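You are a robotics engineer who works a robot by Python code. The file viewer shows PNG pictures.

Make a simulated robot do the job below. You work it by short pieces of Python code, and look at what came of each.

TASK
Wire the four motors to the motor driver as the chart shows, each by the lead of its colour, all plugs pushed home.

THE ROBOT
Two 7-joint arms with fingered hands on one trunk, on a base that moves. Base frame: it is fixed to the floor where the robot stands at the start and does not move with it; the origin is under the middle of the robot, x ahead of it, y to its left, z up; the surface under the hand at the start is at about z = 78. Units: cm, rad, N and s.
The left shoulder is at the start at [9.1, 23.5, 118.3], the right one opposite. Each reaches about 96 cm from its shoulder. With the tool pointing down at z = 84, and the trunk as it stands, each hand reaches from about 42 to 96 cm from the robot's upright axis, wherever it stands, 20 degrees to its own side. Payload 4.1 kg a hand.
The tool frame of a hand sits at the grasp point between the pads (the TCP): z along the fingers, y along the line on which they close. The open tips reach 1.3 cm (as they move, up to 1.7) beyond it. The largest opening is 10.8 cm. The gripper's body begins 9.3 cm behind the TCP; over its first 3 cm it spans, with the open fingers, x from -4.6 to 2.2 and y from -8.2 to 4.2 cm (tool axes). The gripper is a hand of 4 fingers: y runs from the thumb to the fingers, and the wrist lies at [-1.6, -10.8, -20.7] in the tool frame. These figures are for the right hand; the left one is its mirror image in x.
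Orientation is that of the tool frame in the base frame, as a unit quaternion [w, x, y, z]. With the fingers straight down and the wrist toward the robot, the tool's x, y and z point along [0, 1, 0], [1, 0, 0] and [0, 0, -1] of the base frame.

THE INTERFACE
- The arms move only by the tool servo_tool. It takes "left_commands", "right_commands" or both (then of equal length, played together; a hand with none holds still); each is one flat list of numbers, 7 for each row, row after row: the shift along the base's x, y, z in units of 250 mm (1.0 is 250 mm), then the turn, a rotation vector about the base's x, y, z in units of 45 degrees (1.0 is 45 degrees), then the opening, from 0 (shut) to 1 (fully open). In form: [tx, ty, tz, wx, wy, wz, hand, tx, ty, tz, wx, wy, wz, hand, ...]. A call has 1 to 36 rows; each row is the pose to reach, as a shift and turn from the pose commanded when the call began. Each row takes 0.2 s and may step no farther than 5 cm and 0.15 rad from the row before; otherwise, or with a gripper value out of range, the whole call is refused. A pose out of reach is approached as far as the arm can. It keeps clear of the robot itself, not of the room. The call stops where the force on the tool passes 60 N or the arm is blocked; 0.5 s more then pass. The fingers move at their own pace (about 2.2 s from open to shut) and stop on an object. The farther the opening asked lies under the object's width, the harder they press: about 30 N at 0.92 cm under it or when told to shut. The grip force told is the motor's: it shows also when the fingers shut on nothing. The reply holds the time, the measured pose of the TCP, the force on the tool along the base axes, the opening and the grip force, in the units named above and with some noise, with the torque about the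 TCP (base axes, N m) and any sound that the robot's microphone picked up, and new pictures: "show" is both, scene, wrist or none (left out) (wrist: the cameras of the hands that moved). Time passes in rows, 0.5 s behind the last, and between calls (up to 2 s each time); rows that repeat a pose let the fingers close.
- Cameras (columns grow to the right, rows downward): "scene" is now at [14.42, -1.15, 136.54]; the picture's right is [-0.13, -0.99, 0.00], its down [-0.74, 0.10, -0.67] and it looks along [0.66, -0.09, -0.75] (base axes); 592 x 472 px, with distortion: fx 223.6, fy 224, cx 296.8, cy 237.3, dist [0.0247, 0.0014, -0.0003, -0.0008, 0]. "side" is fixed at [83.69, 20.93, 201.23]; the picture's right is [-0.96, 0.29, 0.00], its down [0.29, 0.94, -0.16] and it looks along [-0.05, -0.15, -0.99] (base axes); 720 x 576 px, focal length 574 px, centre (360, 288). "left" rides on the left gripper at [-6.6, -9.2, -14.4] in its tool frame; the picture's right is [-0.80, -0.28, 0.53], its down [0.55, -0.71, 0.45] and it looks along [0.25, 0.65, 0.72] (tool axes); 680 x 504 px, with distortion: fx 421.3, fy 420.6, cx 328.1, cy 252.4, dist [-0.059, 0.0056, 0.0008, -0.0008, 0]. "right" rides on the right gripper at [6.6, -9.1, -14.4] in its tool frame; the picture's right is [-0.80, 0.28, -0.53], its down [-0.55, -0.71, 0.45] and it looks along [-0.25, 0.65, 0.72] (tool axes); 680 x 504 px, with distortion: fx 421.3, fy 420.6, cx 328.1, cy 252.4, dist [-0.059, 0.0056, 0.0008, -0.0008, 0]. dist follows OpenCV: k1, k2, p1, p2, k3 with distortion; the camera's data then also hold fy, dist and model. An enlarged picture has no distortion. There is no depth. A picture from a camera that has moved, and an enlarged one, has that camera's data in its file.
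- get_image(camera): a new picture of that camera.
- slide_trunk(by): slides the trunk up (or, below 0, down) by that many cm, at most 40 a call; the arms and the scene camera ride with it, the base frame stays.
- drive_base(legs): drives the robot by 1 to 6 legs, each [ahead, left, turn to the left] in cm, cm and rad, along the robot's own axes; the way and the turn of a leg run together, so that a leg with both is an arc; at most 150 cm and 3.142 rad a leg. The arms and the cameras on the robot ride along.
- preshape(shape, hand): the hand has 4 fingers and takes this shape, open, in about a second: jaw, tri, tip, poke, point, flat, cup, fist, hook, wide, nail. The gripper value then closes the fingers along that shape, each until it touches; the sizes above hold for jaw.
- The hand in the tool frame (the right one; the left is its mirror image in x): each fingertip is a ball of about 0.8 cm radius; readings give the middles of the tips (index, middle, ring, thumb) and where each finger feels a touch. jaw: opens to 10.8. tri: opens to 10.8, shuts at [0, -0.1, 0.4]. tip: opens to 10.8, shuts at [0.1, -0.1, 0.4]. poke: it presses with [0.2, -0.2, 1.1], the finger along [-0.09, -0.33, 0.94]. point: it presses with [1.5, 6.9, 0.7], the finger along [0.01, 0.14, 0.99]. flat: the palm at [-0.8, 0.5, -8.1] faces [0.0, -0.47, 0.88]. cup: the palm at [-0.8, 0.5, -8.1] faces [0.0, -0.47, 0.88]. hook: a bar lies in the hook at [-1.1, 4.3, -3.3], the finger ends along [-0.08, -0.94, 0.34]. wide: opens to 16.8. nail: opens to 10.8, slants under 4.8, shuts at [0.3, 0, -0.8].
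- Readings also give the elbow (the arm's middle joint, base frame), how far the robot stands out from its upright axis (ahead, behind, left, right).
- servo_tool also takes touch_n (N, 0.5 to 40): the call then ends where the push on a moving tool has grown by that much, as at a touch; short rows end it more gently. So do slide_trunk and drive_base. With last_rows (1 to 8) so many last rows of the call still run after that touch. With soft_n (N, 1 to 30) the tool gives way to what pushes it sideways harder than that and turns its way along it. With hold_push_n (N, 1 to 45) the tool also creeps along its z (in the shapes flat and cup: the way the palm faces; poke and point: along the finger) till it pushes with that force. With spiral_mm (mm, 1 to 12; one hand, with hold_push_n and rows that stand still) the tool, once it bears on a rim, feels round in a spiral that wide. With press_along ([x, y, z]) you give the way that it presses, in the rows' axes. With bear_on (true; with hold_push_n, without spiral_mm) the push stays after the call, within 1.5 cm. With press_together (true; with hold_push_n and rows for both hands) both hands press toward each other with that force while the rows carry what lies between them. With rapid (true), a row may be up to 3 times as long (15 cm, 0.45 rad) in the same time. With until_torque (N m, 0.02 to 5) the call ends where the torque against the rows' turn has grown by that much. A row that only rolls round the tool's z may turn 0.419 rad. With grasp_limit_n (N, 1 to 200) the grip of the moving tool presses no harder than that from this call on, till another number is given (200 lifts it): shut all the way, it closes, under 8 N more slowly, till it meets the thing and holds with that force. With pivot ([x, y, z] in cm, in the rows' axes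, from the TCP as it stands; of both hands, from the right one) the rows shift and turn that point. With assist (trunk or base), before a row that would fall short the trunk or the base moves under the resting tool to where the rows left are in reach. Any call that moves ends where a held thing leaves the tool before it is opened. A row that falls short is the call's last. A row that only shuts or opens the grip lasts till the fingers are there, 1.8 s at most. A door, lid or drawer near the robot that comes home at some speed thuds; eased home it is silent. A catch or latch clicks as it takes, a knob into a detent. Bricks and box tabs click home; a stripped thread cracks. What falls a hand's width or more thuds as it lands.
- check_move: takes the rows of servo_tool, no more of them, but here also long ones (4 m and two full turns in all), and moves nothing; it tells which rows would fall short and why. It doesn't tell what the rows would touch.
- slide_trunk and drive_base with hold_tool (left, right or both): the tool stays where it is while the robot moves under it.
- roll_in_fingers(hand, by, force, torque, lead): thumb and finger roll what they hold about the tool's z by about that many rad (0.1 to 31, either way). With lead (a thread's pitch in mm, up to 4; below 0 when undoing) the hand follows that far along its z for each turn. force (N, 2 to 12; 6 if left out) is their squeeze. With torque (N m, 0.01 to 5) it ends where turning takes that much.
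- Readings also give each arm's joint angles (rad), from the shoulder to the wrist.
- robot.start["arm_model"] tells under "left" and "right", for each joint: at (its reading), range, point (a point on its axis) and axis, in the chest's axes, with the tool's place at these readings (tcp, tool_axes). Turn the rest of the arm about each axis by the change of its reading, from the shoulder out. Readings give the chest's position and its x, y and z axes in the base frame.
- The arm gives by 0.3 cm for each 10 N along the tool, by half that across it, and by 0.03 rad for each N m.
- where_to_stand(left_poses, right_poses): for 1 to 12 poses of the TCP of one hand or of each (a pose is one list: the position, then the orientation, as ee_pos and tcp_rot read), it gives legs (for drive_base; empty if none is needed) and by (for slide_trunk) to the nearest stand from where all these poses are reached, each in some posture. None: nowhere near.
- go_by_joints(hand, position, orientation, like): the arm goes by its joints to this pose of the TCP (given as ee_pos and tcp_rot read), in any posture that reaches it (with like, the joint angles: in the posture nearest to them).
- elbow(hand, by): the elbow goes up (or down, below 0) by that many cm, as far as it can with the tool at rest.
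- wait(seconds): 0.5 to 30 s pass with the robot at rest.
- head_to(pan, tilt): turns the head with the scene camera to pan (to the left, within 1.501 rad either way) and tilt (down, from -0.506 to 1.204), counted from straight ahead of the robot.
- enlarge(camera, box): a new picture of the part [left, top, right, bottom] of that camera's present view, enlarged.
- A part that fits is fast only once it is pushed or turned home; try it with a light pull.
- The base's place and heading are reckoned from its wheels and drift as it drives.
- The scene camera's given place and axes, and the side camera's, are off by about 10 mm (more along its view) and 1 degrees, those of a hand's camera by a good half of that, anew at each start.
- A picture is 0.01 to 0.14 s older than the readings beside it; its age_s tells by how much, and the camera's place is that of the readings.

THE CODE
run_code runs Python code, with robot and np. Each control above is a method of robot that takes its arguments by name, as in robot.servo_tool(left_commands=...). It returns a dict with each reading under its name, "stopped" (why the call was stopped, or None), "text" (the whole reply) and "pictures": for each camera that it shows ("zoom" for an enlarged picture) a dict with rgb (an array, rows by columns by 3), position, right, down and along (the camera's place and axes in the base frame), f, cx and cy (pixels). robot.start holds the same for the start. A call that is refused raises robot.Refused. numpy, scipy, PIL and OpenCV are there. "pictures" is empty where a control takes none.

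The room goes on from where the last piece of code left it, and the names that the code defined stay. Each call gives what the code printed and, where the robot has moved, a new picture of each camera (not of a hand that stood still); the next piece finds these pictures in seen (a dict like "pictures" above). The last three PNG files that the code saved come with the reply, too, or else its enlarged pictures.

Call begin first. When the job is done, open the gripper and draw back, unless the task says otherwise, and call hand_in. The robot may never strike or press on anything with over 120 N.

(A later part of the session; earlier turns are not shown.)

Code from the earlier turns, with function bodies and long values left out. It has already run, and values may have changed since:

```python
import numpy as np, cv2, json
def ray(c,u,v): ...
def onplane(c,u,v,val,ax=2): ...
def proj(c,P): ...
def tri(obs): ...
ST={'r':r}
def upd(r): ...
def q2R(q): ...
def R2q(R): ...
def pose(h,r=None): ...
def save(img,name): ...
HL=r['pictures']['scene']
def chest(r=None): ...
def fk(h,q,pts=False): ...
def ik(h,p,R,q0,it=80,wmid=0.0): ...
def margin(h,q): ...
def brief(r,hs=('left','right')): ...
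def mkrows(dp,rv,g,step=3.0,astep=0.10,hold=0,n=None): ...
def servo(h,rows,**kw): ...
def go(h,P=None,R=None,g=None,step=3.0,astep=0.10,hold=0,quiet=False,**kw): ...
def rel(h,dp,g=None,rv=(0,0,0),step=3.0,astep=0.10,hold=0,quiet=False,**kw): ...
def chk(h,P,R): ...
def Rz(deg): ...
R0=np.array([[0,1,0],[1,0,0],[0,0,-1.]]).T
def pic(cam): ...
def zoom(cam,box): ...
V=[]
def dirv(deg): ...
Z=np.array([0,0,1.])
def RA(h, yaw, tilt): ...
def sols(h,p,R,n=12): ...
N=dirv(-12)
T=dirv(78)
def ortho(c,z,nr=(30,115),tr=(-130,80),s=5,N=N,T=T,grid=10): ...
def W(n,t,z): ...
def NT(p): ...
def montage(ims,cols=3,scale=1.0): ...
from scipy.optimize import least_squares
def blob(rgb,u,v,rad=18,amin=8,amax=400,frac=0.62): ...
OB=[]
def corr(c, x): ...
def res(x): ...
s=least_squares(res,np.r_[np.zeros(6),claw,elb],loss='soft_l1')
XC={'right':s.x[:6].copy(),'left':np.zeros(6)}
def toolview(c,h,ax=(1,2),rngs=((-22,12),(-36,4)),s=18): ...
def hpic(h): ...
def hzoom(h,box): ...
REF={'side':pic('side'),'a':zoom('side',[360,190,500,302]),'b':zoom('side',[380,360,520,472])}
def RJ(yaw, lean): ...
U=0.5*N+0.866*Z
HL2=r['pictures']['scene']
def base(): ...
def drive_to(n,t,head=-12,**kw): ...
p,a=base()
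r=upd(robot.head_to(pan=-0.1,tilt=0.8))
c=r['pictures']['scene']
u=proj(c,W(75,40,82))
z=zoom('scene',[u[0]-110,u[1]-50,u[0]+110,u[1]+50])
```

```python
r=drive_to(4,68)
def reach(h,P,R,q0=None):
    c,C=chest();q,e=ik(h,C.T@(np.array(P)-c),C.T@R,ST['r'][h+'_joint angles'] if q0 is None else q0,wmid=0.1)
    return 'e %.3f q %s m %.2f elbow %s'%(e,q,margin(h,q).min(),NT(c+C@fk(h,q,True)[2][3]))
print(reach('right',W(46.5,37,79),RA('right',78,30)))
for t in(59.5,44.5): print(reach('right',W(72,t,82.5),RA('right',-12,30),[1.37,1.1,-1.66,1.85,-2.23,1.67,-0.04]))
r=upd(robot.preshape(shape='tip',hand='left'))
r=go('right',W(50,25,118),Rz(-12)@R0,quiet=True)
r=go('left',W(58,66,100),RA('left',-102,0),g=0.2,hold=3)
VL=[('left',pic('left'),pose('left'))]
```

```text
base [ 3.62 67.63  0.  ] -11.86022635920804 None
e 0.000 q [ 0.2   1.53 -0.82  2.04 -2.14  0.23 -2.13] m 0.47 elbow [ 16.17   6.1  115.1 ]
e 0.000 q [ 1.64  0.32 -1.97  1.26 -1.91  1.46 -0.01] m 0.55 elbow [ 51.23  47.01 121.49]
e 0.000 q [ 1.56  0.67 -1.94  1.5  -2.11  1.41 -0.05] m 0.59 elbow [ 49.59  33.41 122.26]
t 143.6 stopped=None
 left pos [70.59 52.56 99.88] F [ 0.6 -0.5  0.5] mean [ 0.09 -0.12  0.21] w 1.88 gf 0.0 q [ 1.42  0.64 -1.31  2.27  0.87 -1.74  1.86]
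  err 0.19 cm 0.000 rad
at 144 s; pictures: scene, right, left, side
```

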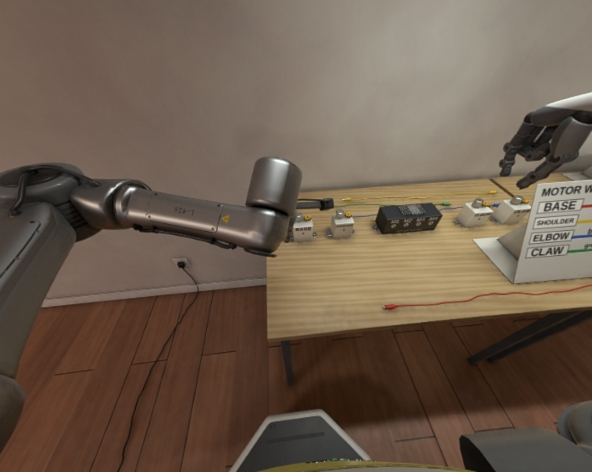

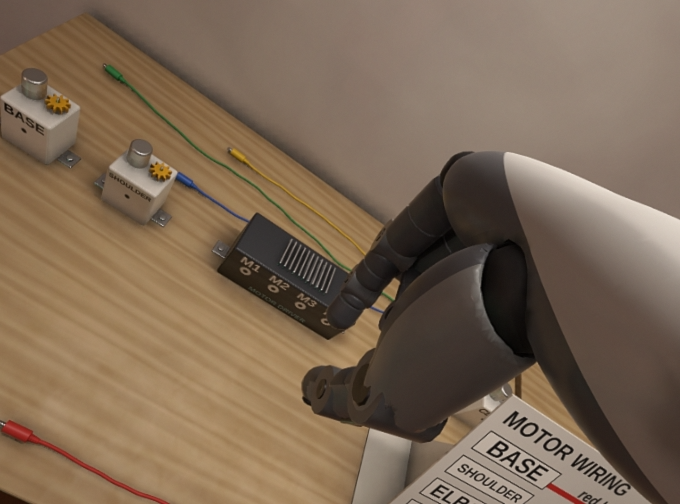

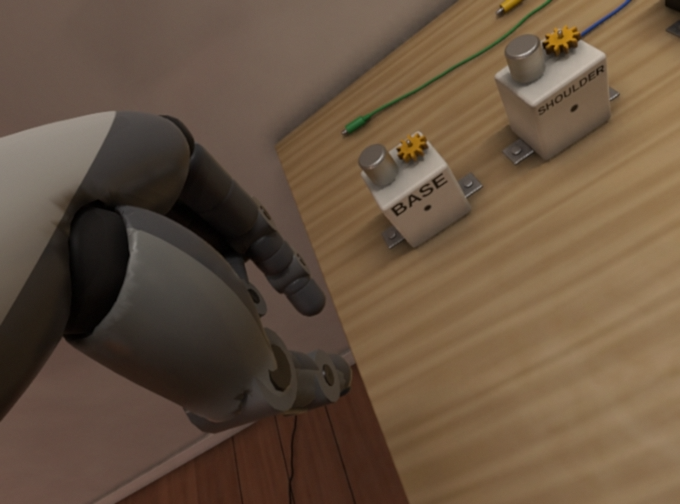

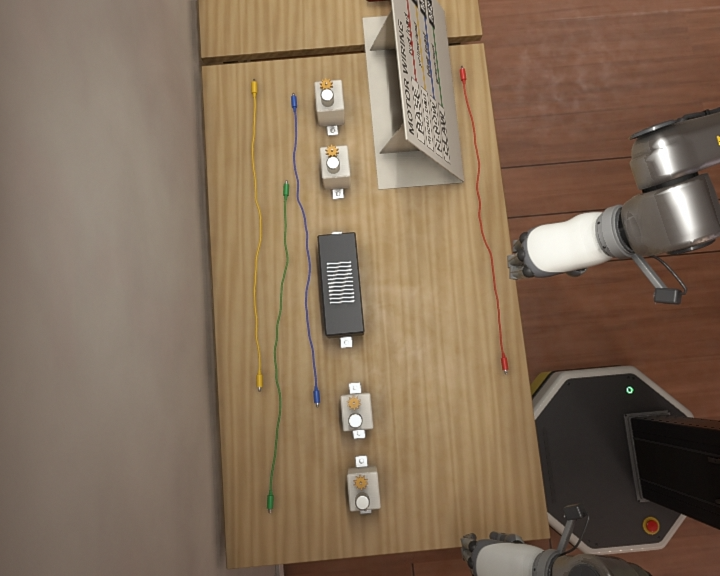

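```python
r=go('left',W(60,85,120),RA('left',-102,0),quiet=True)
q=np.array(r['left_joint angles']);print(q)
like=q.copy();like[4]-=np.pi;like[5]*=-1;like[6]-=np.pi
p,R=pose('left')
r=upd(robot.go_by_joints(hand='left',position=p.tolist(),orientation=R2q(R),like=like.tolist()));brief(r,('left',));print(NT(np.array(r['left_elbow'])))
```

```text
[ 1.55  1.19 -0.93  2.29  1.38 -1.66  1.42]
t 151.0 stopped=None
 left pos [ 76.71  70.52 120.1 ] F [-0.3  0.   0.6] w 1.88 gf 0.0 q [ 1.7   1.22 -1.05  1.89 -1.7   1.55 -2.09]
[ 38.01 117.27 133.75]
at 151 s; pictures: scene, left, side
```

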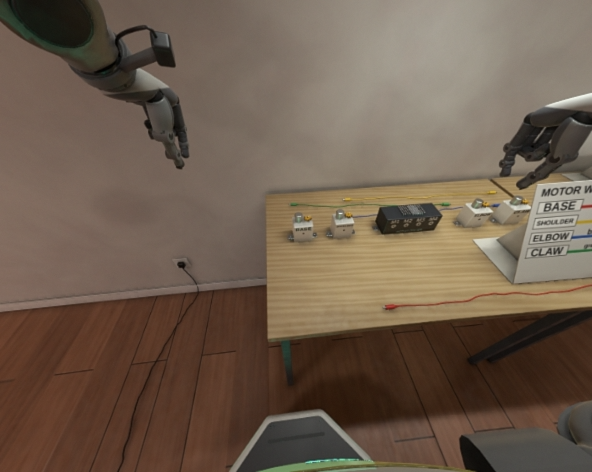

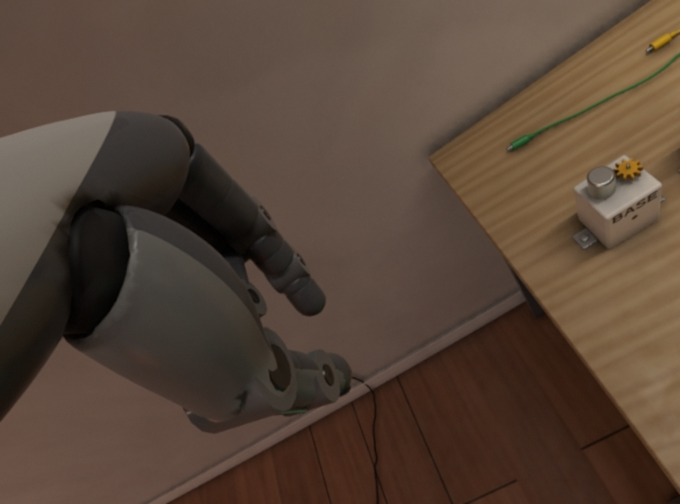

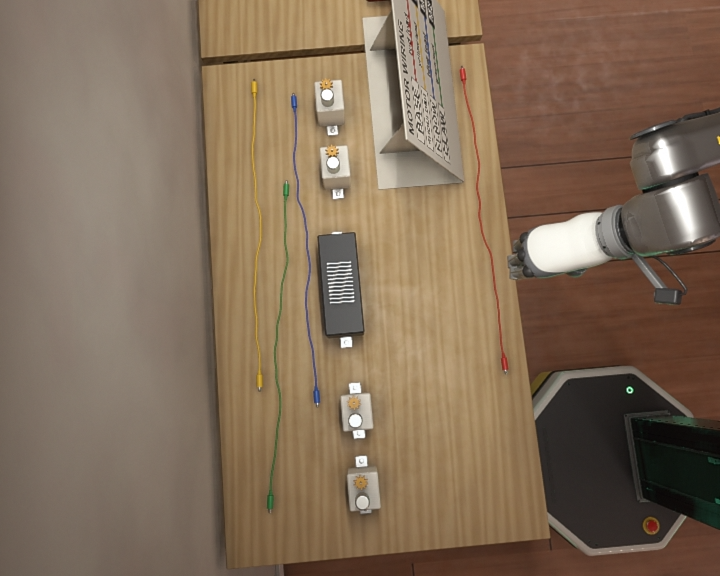

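```python
def view(h,lst):
    upd(robot.wait(seconds=0.5))
    lst.append((h,pic(h),pose(h),np.array(ST['r'][h+'_joint angles'])))
VL=[]
for (n,t,z,yaw,tilt) in [(60,62,98,-102,0),(68,58,92,-102,0),(64,52,90,-102,25),(66,62,94,-120,10),(64,58,88,-75,10),(65,55,90,-50,25),(64,60,86,-25,30),(66,60,85,-12,30),(62,50,90,-60,20),(58,50,96,-95,-10)]:
    r=go('left',W(n,t,z),RA('left',yaw,tilt),hold=2,quiet=True)
    if r['stopped']: break
    view('left',VL)
r=go('left',W(55,85,112),RA('left',-102,0),quiet=True)
VR=[]
for (n,t,z,yaw,tilt) in [(58,40,102,78,0),(68,44,92,78,0),(64,50,90,78,25),(66,40,94,98,10),(64,44,88,50,10),(65,46,90,25,25),(64,44,86,0,30),(66,44,85,-12,30),(66,59,85,-12,30),(62,56,90,30,20),(58,52,96,70,-10)]:
    r=go('right',W(n,t,z),RA('right',yaw,tilt),hold=2,quiet=True)
    if r['stopped']: break
    view('right',VR)
G={'BASE':W(75.2,60,82.6),'SHOULDER':W(75.2,45,82.6)}
ims=[]
for h,c,*_ in VL+VR:
    im=c['rgb'].copy()
    for p in G.values():
        u=proj(corr(c,XC[h]),p);cv2.circle(im,(int(u[0]),int(u[1])),16,(255,0,0),2)
    ims.append(im)
save(montage(ims,5,0.42),'a.png')
```

```text
at 204 s; pictures: scene, right, left, side, a.png
```

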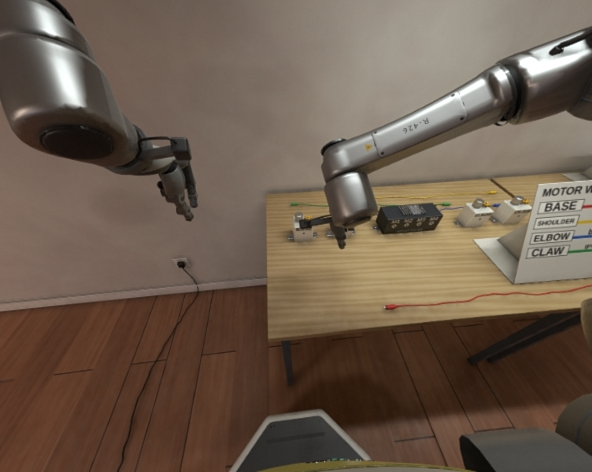

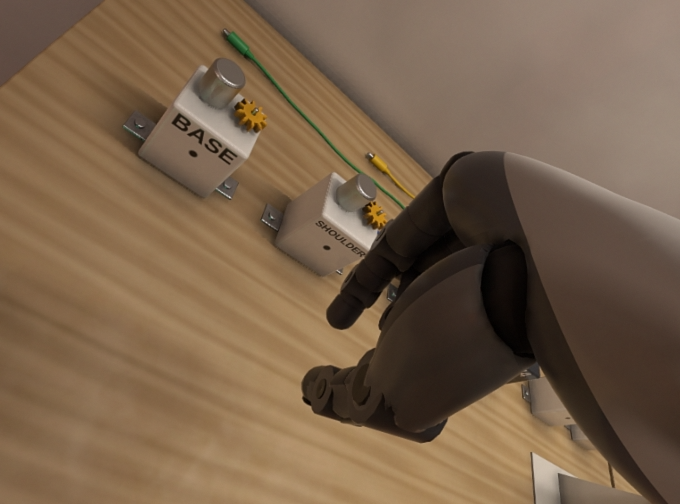

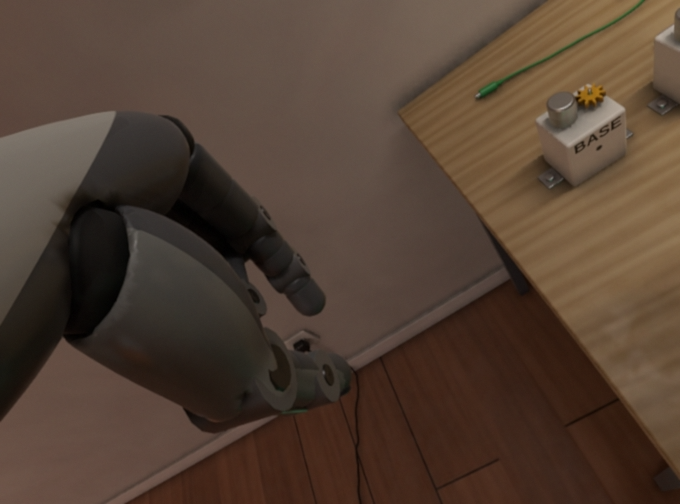

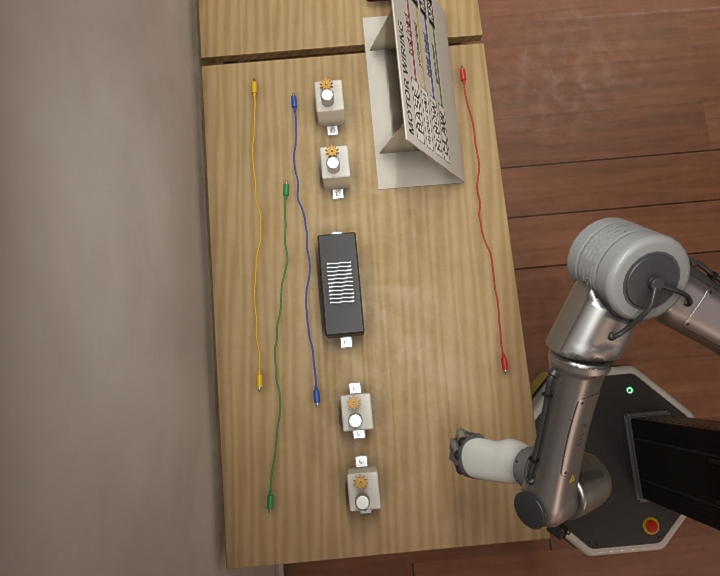

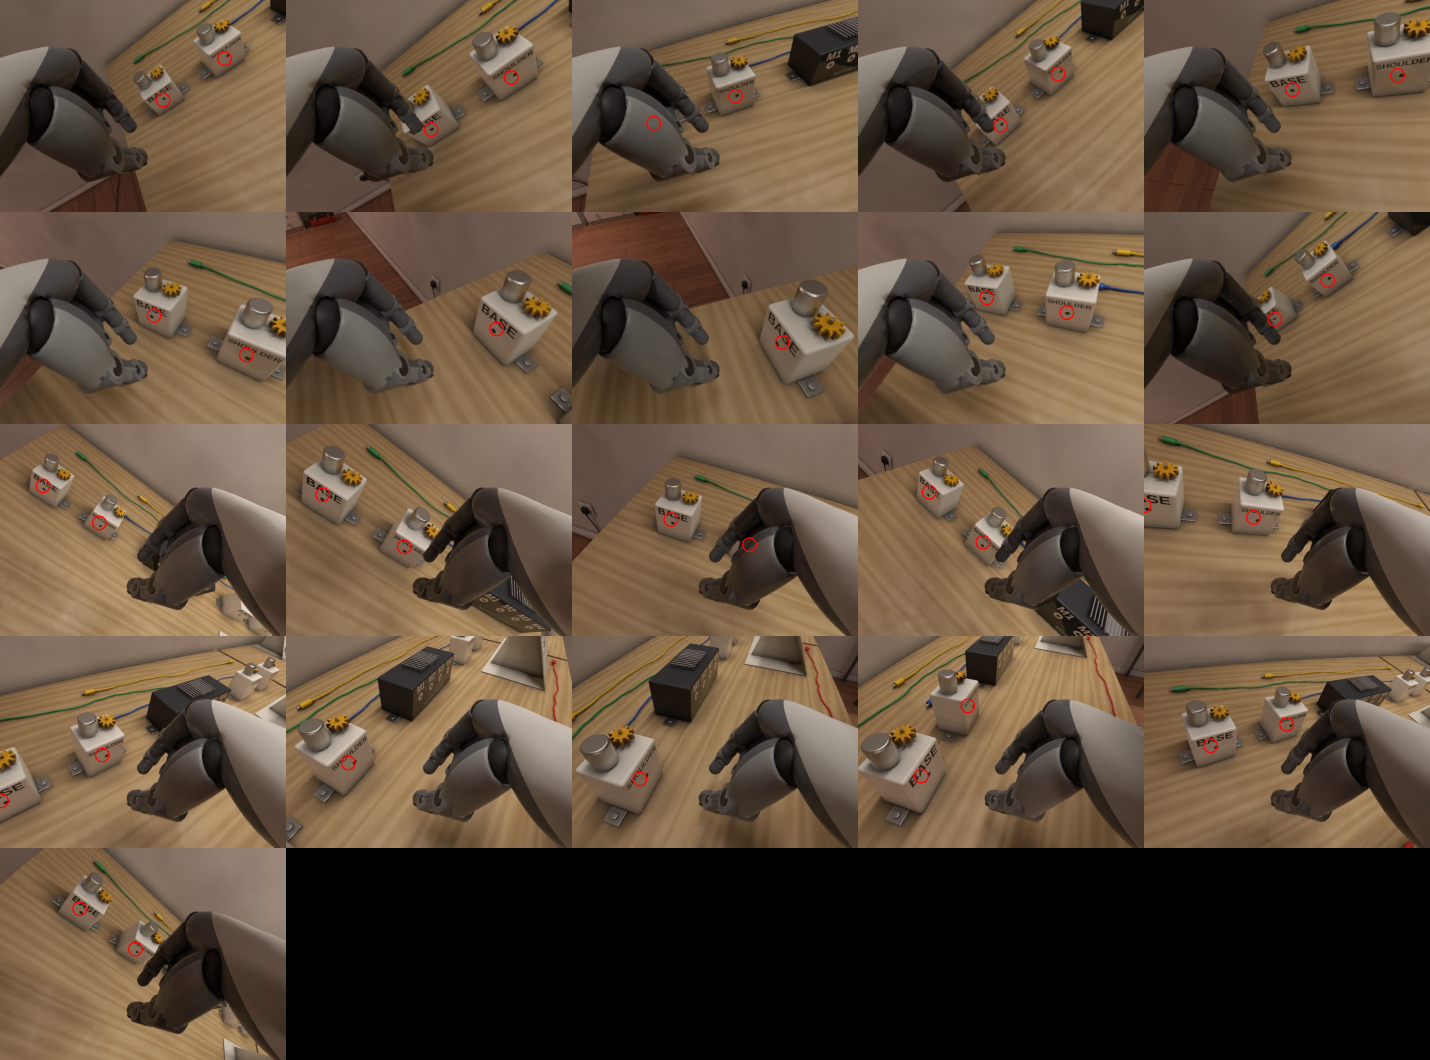

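```python
cR=corr(VR[-1][1],XC['right'])
G={'BASE':onplane(cR,193,153.5,82.55),'SHOULDER':onplane(cR,326.5,247.5,82.55)}
print([NT(g) for g in G.values()])
OB2=[];ims=[]
AL=VL+VR
for i,(h,c,*_) in enumerate(AL):
    for j,p in enumerate(G.values()):
        u=proj(corr(c,XC[h]),p)
        if not(5<u[0]<675 and 5<u[1]<500): continue
        b=blob(c['rgb'],*u,rad=22,frac=0.68)
        if b is None: print('none',i,j);continue
        OB2.append((i,j,b));im=cv2.resize(cv2.getRectSubPix(c['rgb'],(50,50),tuple(map(float,b))),None,fx=2.4,fy=2.4);cv2.circle(im,(60,60),2,(255,0,0),-1);cv2.putText(im,'%d %d'%(i,j),(3,14),0,.5,(255,255,0));ims.append(im)
save(montage(ims,9),'a.png')
def res2(x):
    X={'right':x[:6],'left':x[6:12]}
    r=[proj(corr(V[i][1],x[:6]),x[18+3*j:21+3*j])-b for i,j,b in OB]
    r+=[proj(corr(AL[i][1],X[AL[i][0]]),x[12+3*j:15+3*j])-b for i,j,b in OB2]
    return np.r_[np.concatenate(r),x[:3]/0.6,x[3:6]/0.012,x[6:9]/0.6,x[9:12]/0.012]
s2=least_squares(res2,np.r_[XC['right'],np.zeros(6),G['BASE'],G['SHOULDER'],s.x[6:12]],loss='soft_l1')
x=s2.x;print(x[:3],np.degrees(x[3:6]),x[6:9],np.degrees(x[9:12]));print([NT(x[12+3*j:15+3*j]) for j in range(4)])
rr=res2(x)[:-12].reshape(-1,2)[len(OB):]
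for (i,j,b),e in zip(OB2,rr): print(i,j,e,end=' | ')
```

```text
[array([74.65, 59.43, 82.55]), array([74.76, 44.37, 82.55])]
none 2 0
none 12 1
[-0.33 -0.19 -0.92] [0.87 0.08 0.26] [0.46 0.32 0.53] [-0.21  0.11  0.02]
[array([74.49, 59.5 , 82.62]), array([74.55, 44.51, 82.63]), array([ 75.28, -22.14,  82.43]), array([75.06, -7.12, 82.56])]
0 0 [0.31 0.45] | 0 1 [-0.5   1.07] | 1 0 [0.32 0.38] | 1 1 [0.6  0.47] | 2 1 [ 0.24 -0.07] | 3 0 [ 0.46 -0.94] | 3 1 [ 0.03 -0.65] | 4 0 [-0.1  -1.28] | 4 1 [-0.56 -1.8 ] | 5 0 [-0.68  0.28] | 5 1 [-0.03  0.1 ] | 6 0 [-0.5  -0.26] | 7 0 [0.08 2.2 ] | 8 0 [0.82 0.03] | 8 1 [0.72 0.2 ] | 9 0 [-0.33 -0.26] | 9 1 [-0.69 -0.03] | 10 0 [-0.21 -0.71] | 10 1 [ 0.14 -0.33] | 11 0 [ 2.56 -1.14] | 11 1 [ 2.52 -0.36] | 12 0 [-1.64 -0.31] | 13 0 [1.25 0.16] | 13 1 [1.56 0.03] | 14 0 [-2.26  0.41] | 14 1 [-1.55  0.73] | 15 0 [1.16 1.55] | 15 1 [1.08 1.54] | 16 1 [-0.25 -0.83] | 17 1 [0.29 2.19] | 18 0 [-0.57 -2.31] | 18 1 [-0.17 -2.08] | 19 0 [-1.56  1.08] | 19 1 [-0.95  1.03] | 20 0 [0.11 0.05] | 20 1 [-0.07  0.79] |
at 204 s; pictures: a.png
```

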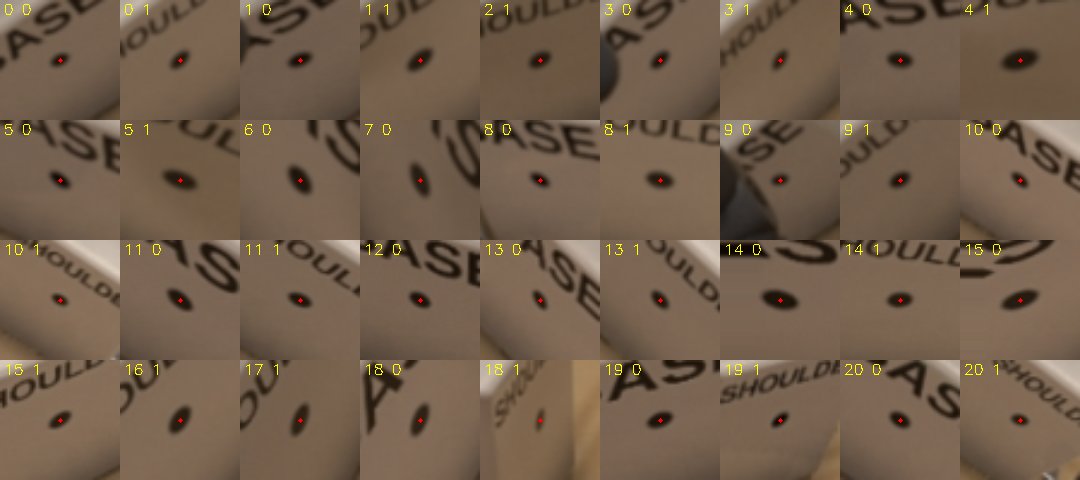

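```python
XC['right']=x[:6].copy();XC['left']=x[6:12].copy()
SOCK={'BASE':x[12:15].copy(),'SHOULDER':x[15:18].copy()}
def zat(h,P,half=57):
    c=hpic(h);u=proj(c,P);hw=half*680/504
    u=np.clip(u,[hw,half],[680-hw,504-half])
    return hzoom(h,[u[0]-hw,u[1]-half,u[0]+hw,u[1]+half])
PL=W(45.8,37.5,78.8)
r=go('right',W(46,34,92),RA('right',78,30),g=0.22,quiet=True)
r=go('right',W(46,33,84),RA('right',78,30),hold=3)
a=zat('right',PL,70)
r=go('right',W(50,31,84),RA('right',50,10),hold=3)
b=zat('right',PL,70)
save(montage([a['rgb'],b['rgb']],2),'a.png')
```

```text
t 210.3 stopped=None
 right pos [52.11 22.62 83.92] F [-0.1  0.6  0.9] mean [-0.05  0.08 -0.13] w 2.36 gf 0.1 q [-0.32  1.42 -0.16  2.02 -1.61  0.43 -2.78]
  err 0.28 cm 0.005 rad
t 212.2 stopped=None
 right pos [55.18 20.03 83.92] F [ 0.3  0.4 -0.5] mean [-0.27 -0.68 -0.19] w 2.36 gf 0.0 q [ 0.01  1.25 -0.15  2.27 -2.47  1.29 -1.83]
  err 0.22 cm 0.007 rad
at 212 s; pictures: scene, right, side, a.png
```

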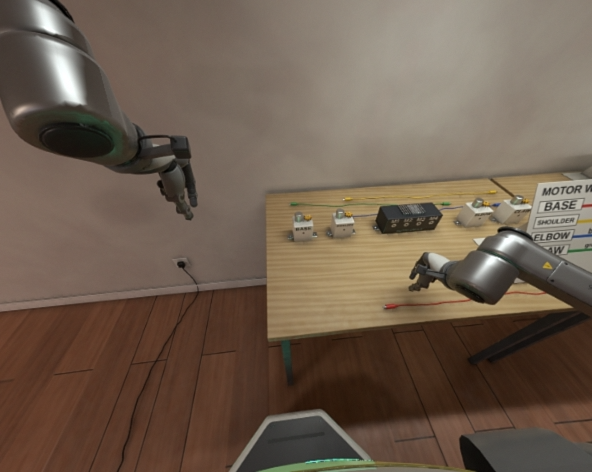

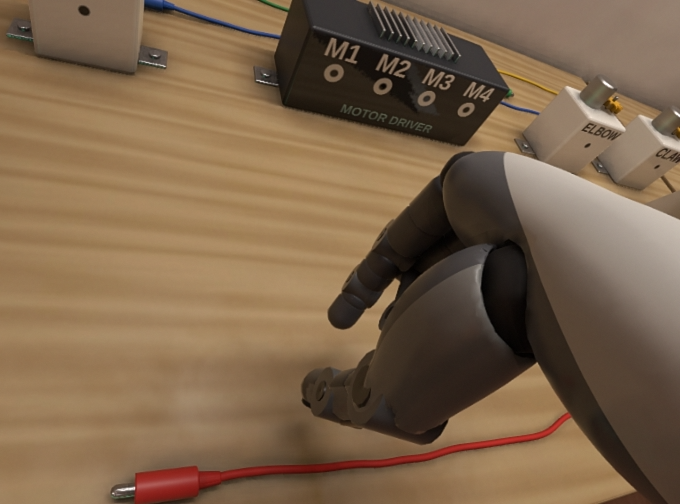

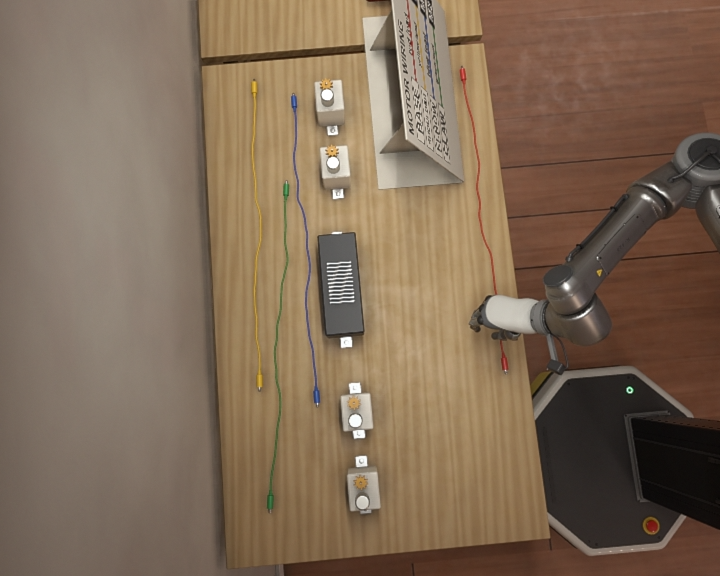

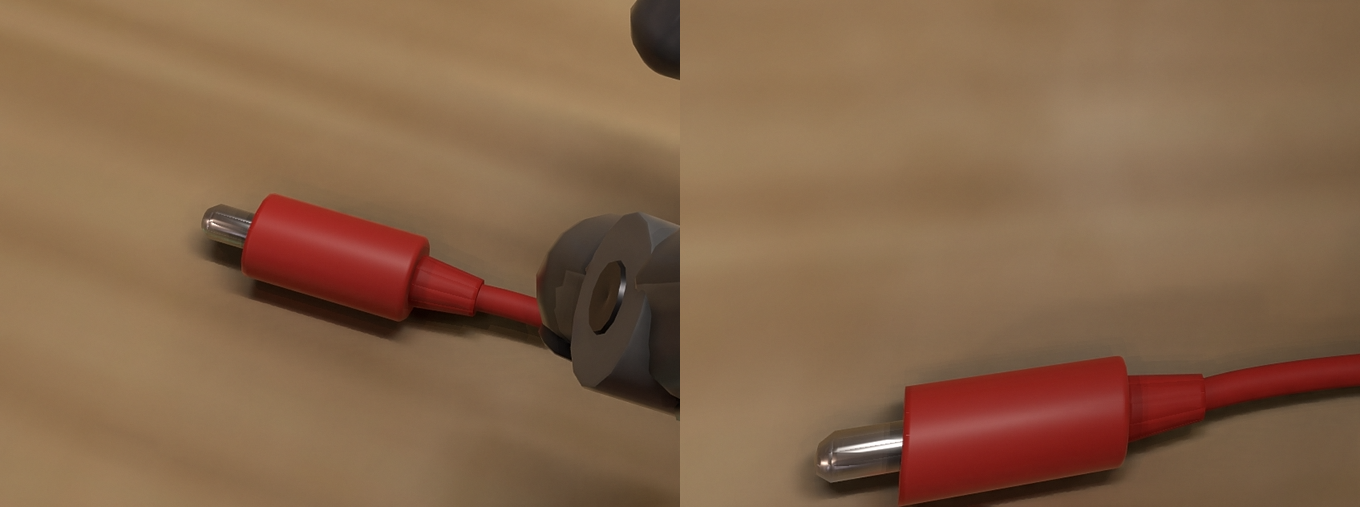

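```python
pts={}
for nme,ua,ub in[('tip',(204,218),(134,464)),('front',(256,233),(224,445)),('rear',(415,279),(442,411)),('relief',(480,298),(523,392))]:
    p,e=tri([(a,*ua),(b,*ub)]);pts[nme]=p;print(nme,NT(p),e)
d=np.linalg.norm(pts['rear']-a['position']);print('dia',88*d/a['f'],'pin',39*d/a['f'])
print(np.linalg.norm(pts['tip']-pts['front']),np.linalg.norm(pts['rear']-pts['front']))
c=hpic('right')
for uv in[(334,73),(382,86.5),(426,98.5),(466,110),(83,10)]: 
    o,rr_=ray(c,*uv);print(NT(o+rr_*(74.6-o@N)/(rr_@N)))
```

```text
tip [45.58 39.78 78.79] [0.05 0.05]
front [45.61 38.85 78.85] [0. 0.]
rear [45.68 36.29 78.72] [0.04 0.04]
relief [45.78 35.26 78.57] [0.02 0.02]
dia 1.4331645693417738 pin 0.6351524795946497
0.9255886421097334 2.563129741267
[74.6  25.75 82.53]
[74.6  21.03 82.52]
[74.6  16.26 82.57]
[74.6  11.41 82.59]
[74.6  44.58 82.39]
at 212 s; pictures: none, as the robot has not moved
```

```python
BALL={'right':np.array([0.06,-0.06,0.38]),'left':np.array([-0.06,-0.06,0.38])}
def yawof(d): return np.degrees(np.arctan2(d[1],d[0]))
def grasp_pose(h,front,rear,back=1.5,tilt=30):
    d=front-rear;d[2]=0;d/=np.linalg.norm(d)
    R=RA(h,yawof(d),tilt);g=front-back*d;g[2]=78.95
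    return g-R@BALL[h],R
Pg,Rg=grasp_pose('right',pts['front'].copy(),pts['rear'].copy());print(NT(Pg),yawof(pts['front']-pts['rear']))
r=go('right',Pg+4*Z,Rg,g=0.26,quiet=True,hold=1)
r=go('right',Pg+1.5*Z,Rg,step=1,hold=2,touch_n=4)
r=go('right',Pg-0.5*Z,Rg,step=0.15,touch_n=2.5)
print(NT(pose('right')[0]),r['right_fingertips'])
a=zat('right',pose('right')[0],70);save(a['rgb'],'a.png')
```

```text
[45.72 37.11 79.25] 79.69386644015796
t 215.6 stopped=None
 right pos [52.23 26.87 80.8 ] F [ 0.2  0.1 -0.3] mean [-0.82 -0.03  0.01] w 2.76 gf 0.1 q [-0.17  1.38 -0.36  2.05 -1.83  0.42 -2.59]
  err 0.23 cm 0.011 rad
t 218.3 stopped=stopped in row 11 (right hand): the force on the tool changed by as much as was asked; the commanded pose now lies on the row's line, as far along as the tool got
 right pos [52.49 26.64 79.51] F [-0.2 -0.6  0.4] w 2.79 gf 0.2 q [-0.16  1.35 -0.39  2.02 -1.83  0.4  -2.63]
  > right_touch: [-, -, -, [-0.84, -2.33, 1.25]]
  > stopped in row 11 (right hand): the force on the tool changed by as much as was asked; the commanded pose now lies on the row's line, as far along as the tool got
  err 0.78 cm 0.003 rad
[45.8  36.97 79.51] [[-0.02, 2.18, 0.41], [-0.86, -0.39, -5.12], [-2.72, -0.71, -6.0], [-0.11, -2.21, 0.4]]
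at 218 s; pictures: scene, right, side, a.png
```

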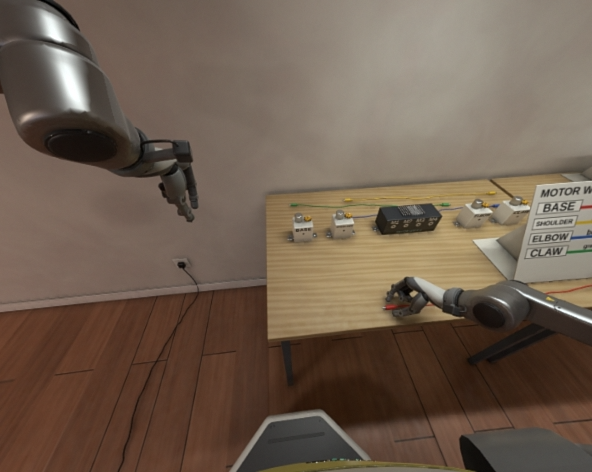

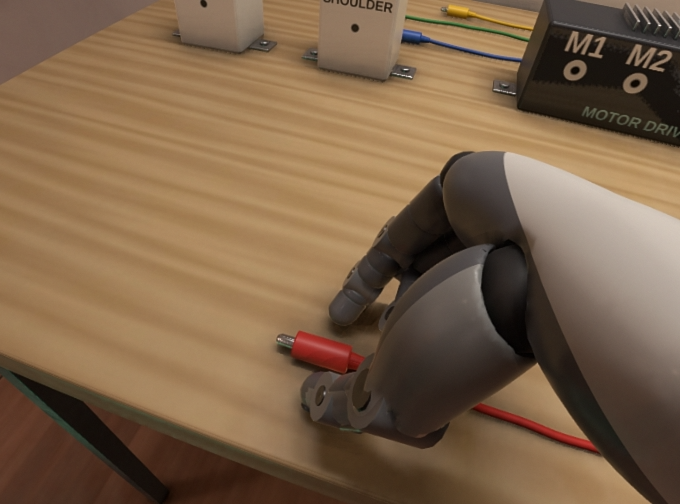

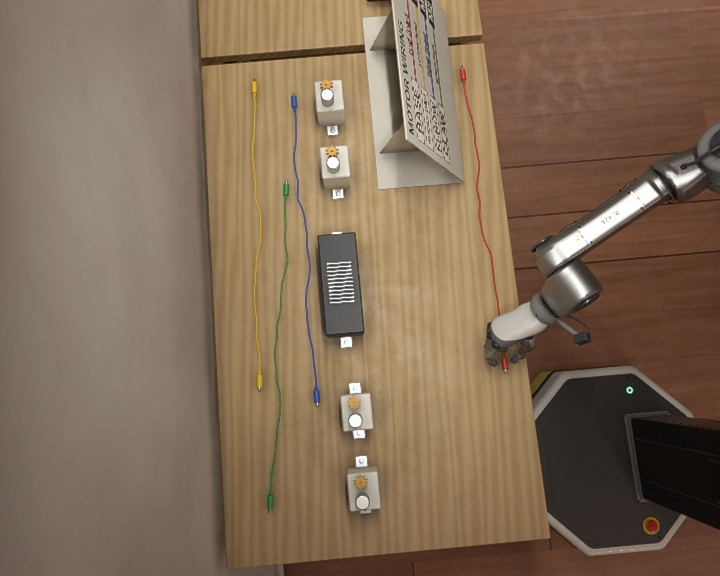

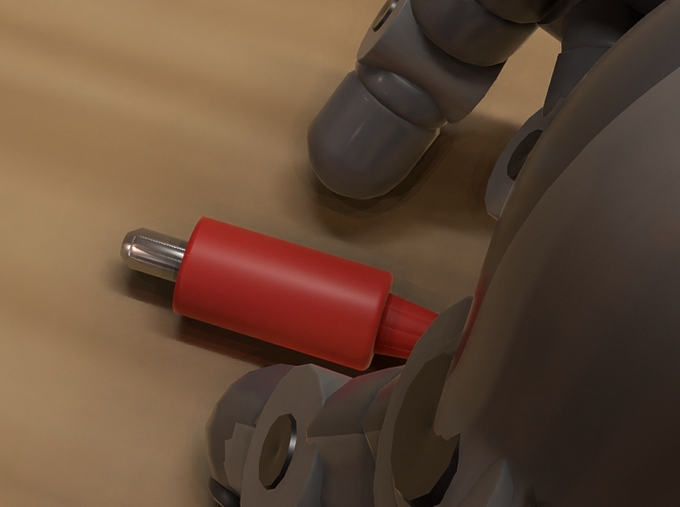

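```python
def touch(h):
    return [l for l in ST['r']['text'].split('\n') if l.startswith(h+'_touch') or l.startswith(h+'_fingertips')]
r=rel('right',0.2*T,g=0.17,hold=1,quiet=True)
r=rel('right',[0,0,0],g=0.0,hold=6,grasp_limit_n=12);print(touch('right'))
a=zat('right',pose('right')[0],70)
r=rel('right',2*Z,step=0.5,hold=2);print(touch('right'))
b=zat('right',pose('right')[0],70);save(montage([a['rgb'],b['rgb']],2),'a.png')
```

```text
t 221.1 stopped=None
 right pos [52.52 26.94 79.7 ] F [-1.2 -0.9  6.5] mean [-0.24 -0.1   5.78] w 1.43 gf 5.1 q [-0.16  1.34 -0.38  2.02 -1.84  0.41 -2.62]
  > right_touch: [[-0.14, 0.39, 0.6], -, -, [-0.08, -0.38, 0.53]]
['right_fingertips: [[0.17, 0.86, 0.39], [-0.91, -0.41, -5.67], [-2.7, -0.74, -6.53], [0.11, -0.8, 0.14]]', 'right_touch: [[-0.14, 0.39, 0.6], -, -, [-0.08, -0.38, 0.53]]']
t 222.3 stopped=stopped in row 4 (right hand): the held thing left the tool; the commanded pose is now the measured one
 right pos [52.44 27.05 80.47] F [-0.2  0.1 -0.7] w 0.01 gf 6.2 q [-0.17  1.36 -0.36  2.05 -1.85  0.42 -2.59]
  > stopped in row 4 (right hand): the held thing left the tool; the commanded pose is now the measured one
['right_fingertips: [[0.19, 0.69, 0.49], [-0.9, -0.35, -5.11], [-2.68, -0.8, -6.01], [0.1, -0.85, 0.34]]']
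at 222 s; pictures: scene, right, side, a.png
```

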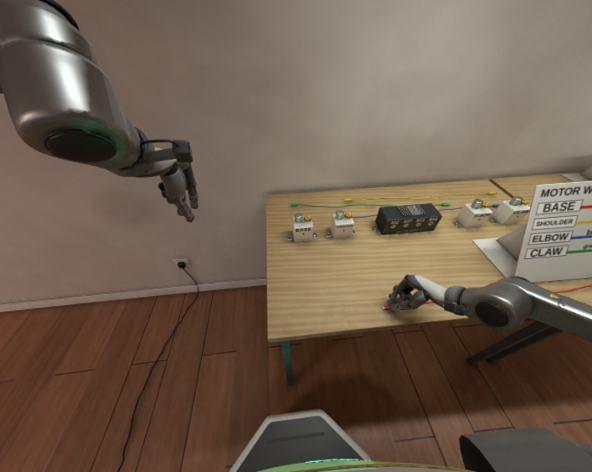

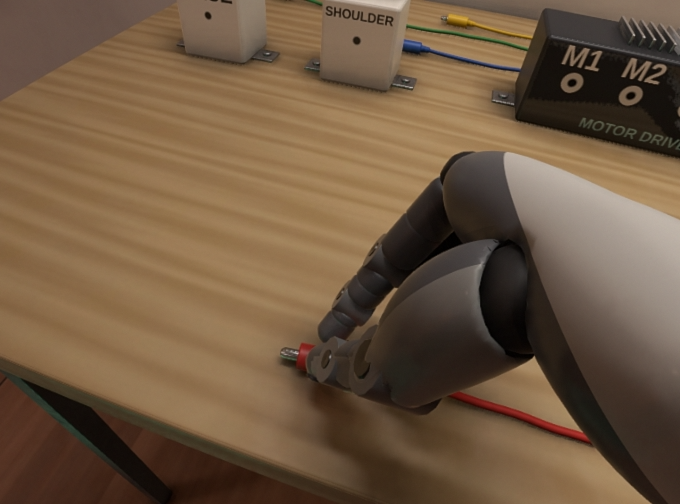

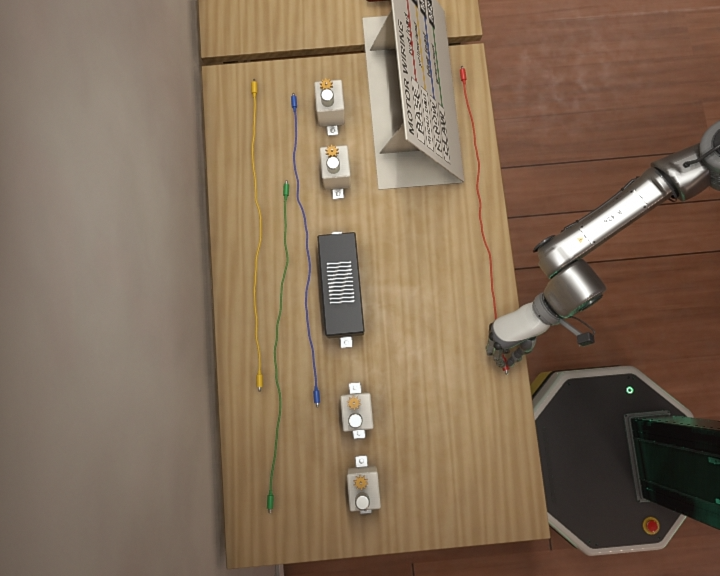

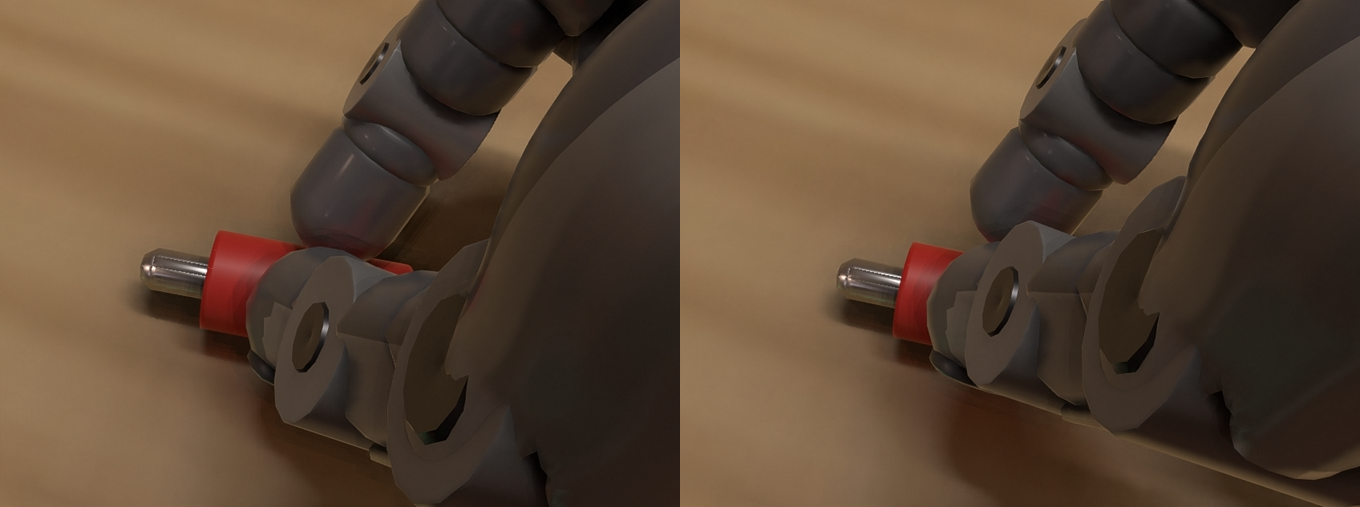

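```python
r=rel('right',3*Z,g=0.25,step=1,quiet=True)
r=upd(robot.preshape(shape='nail',hand='right'))
r=rel('right',[0,0,0],g=0.24,hold=4);print(touch('right'))
a=zat('right',pose('right')[0],90)
c=pic('scene');u=proj(c,pose('right')[0]);b=zoom('scene',[u[0]-40,u[1]-40,u[0]+60,u[1]+40])
save(montage([a['rgb'],b['rgb']],2),'a.png')
```

```text
t 227.1 stopped=None
 right pos [52.32 27.04 83.76] F [ 0.2  0.4 -0.3] mean [-0.1  -0.08  0.09] w 2.65 gf 0.0 q [-0.18  1.43 -0.31  2.1  -1.82  0.43 -2.54]
['right_fingertips: [[0.2, 2.14, -0.69], [-0.91, -0.33, -5.14], [-2.72, -0.69, -6.01], [-0.01, -2.06, -0.95]]']
at 227 s; pictures: scene, right, side, a.png
```

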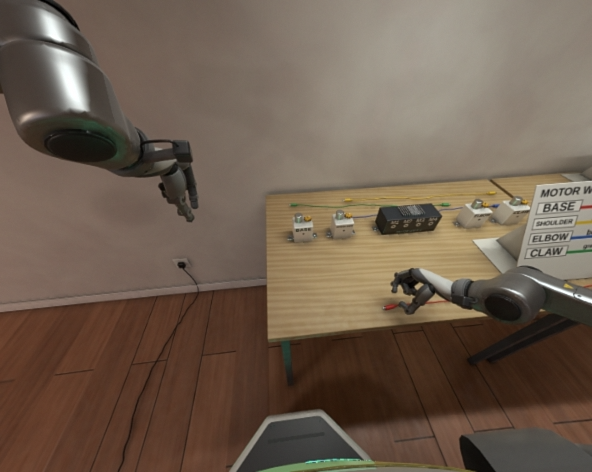

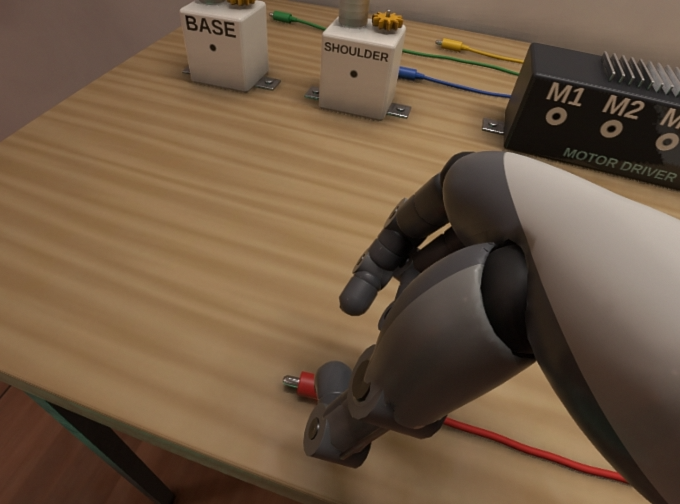

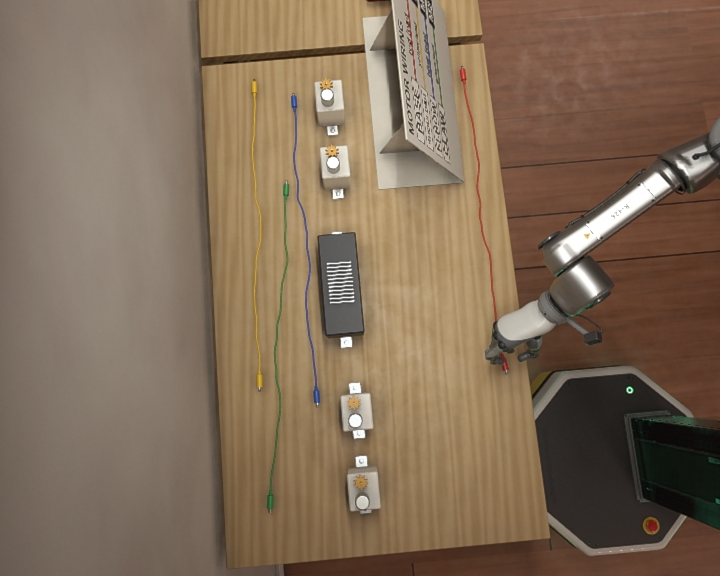

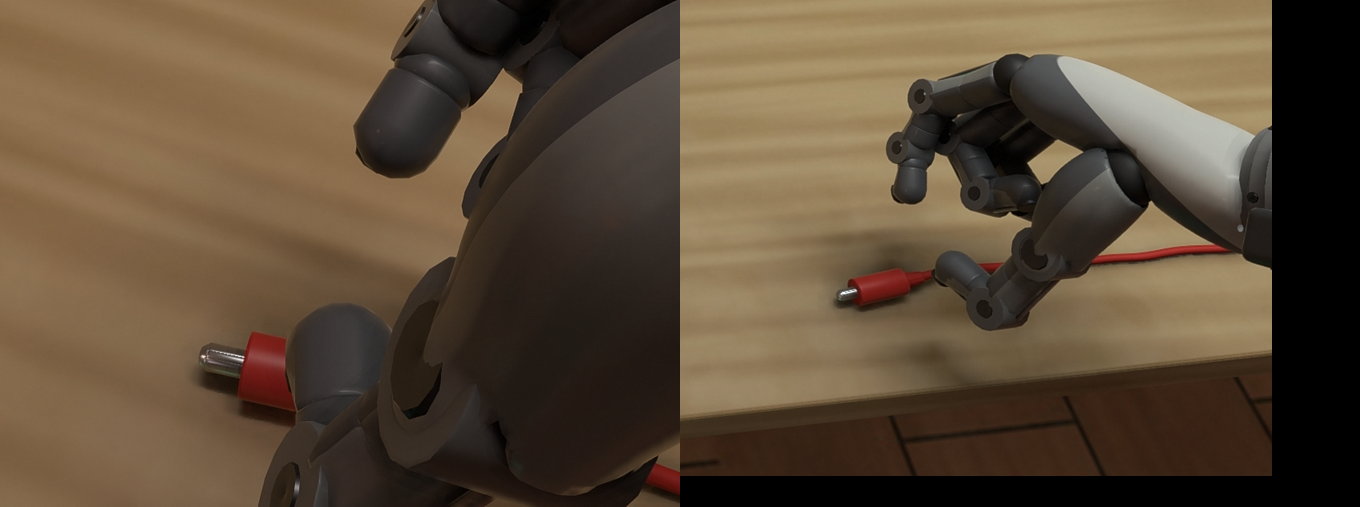

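```python
tip=onplane(a,200,357,78.75);print(NT(tip))
BALL={'right':np.array([0.15,0.0,-0.83]),'left':np.array([-0.15,0.0,-0.83])}
d=dirv(79.7);front=tip-0.92*d
Pg,Rg=grasp_pose('right',front.copy(),front-2.56*d,back=1.45,tilt=15);print(NT(Pg))
r=go('right',Pg+3*Z,Rg,g=0.24,quiet=True,hold=1)
r=go('right',Pg+1.2*Z,Rg,step=1,hold=2,touch_n=4)
r=go('right',Pg-0.5*Z,Rg,step=0.15,touch_n=2.5)
print(NT(pose('right')[0]),touch('right'))
a=zat('right',pose('right')[0],70)
c=pic('scene');u=proj(c,pose('right')[0]);b=zoom('scene',[u[0]-40,u[1]-40,u[0]+60,u[1]+40])
save(montage([a['rgb'],b['rgb']],2),'a.png')
```

```text
[45.29 39.74 78.75]
[45.36 37.44 78.11]
t 229.4 stopped=None
 right pos [52.12 27.39 79.36] F [1.6 0.8 0.4] mean [-0.02 -0.2  -0.03] w 2.62 gf 0.1 q [-0.09  1.28 -0.31  2.21 -2.33  0.8  -2.28]
  err 0.21 cm 0.006 rad
t 232.2 stopped=stopped in row 11 (right hand): the force on the tool changed by as much as was asked; the commanded pose now lies on the row's line, as far along as the tool got
 right pos [52.27 27.1  78.12] F [-0.1  0.4  0.6] w 2.70 gf 0.2 q [-0.09  1.26 -0.33  2.19 -2.34  0.78 -2.29]
  > right_touch: [[-0.35, 1.67, -0.02], -, -, -]
  > stopped in row 11 (right hand): the force on the tool changed by as much as was asked; the commanded pose now lies on the row's line, as far along as the tool got
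  err 0.53 cm 0.006 rad
[45.49 37.38 78.12] ['right_fingertips: [[0.27, 2.02, -0.82], [-0.91, -0.33, -5.14], [-2.72, -0.69, -6.01], [0.05, -2.21, -0.94]]', 'right_touch: [[-0.35, 1.67, -0.02], -, -, -]']
at 232 s; pictures: scene, right, side, a.png
```

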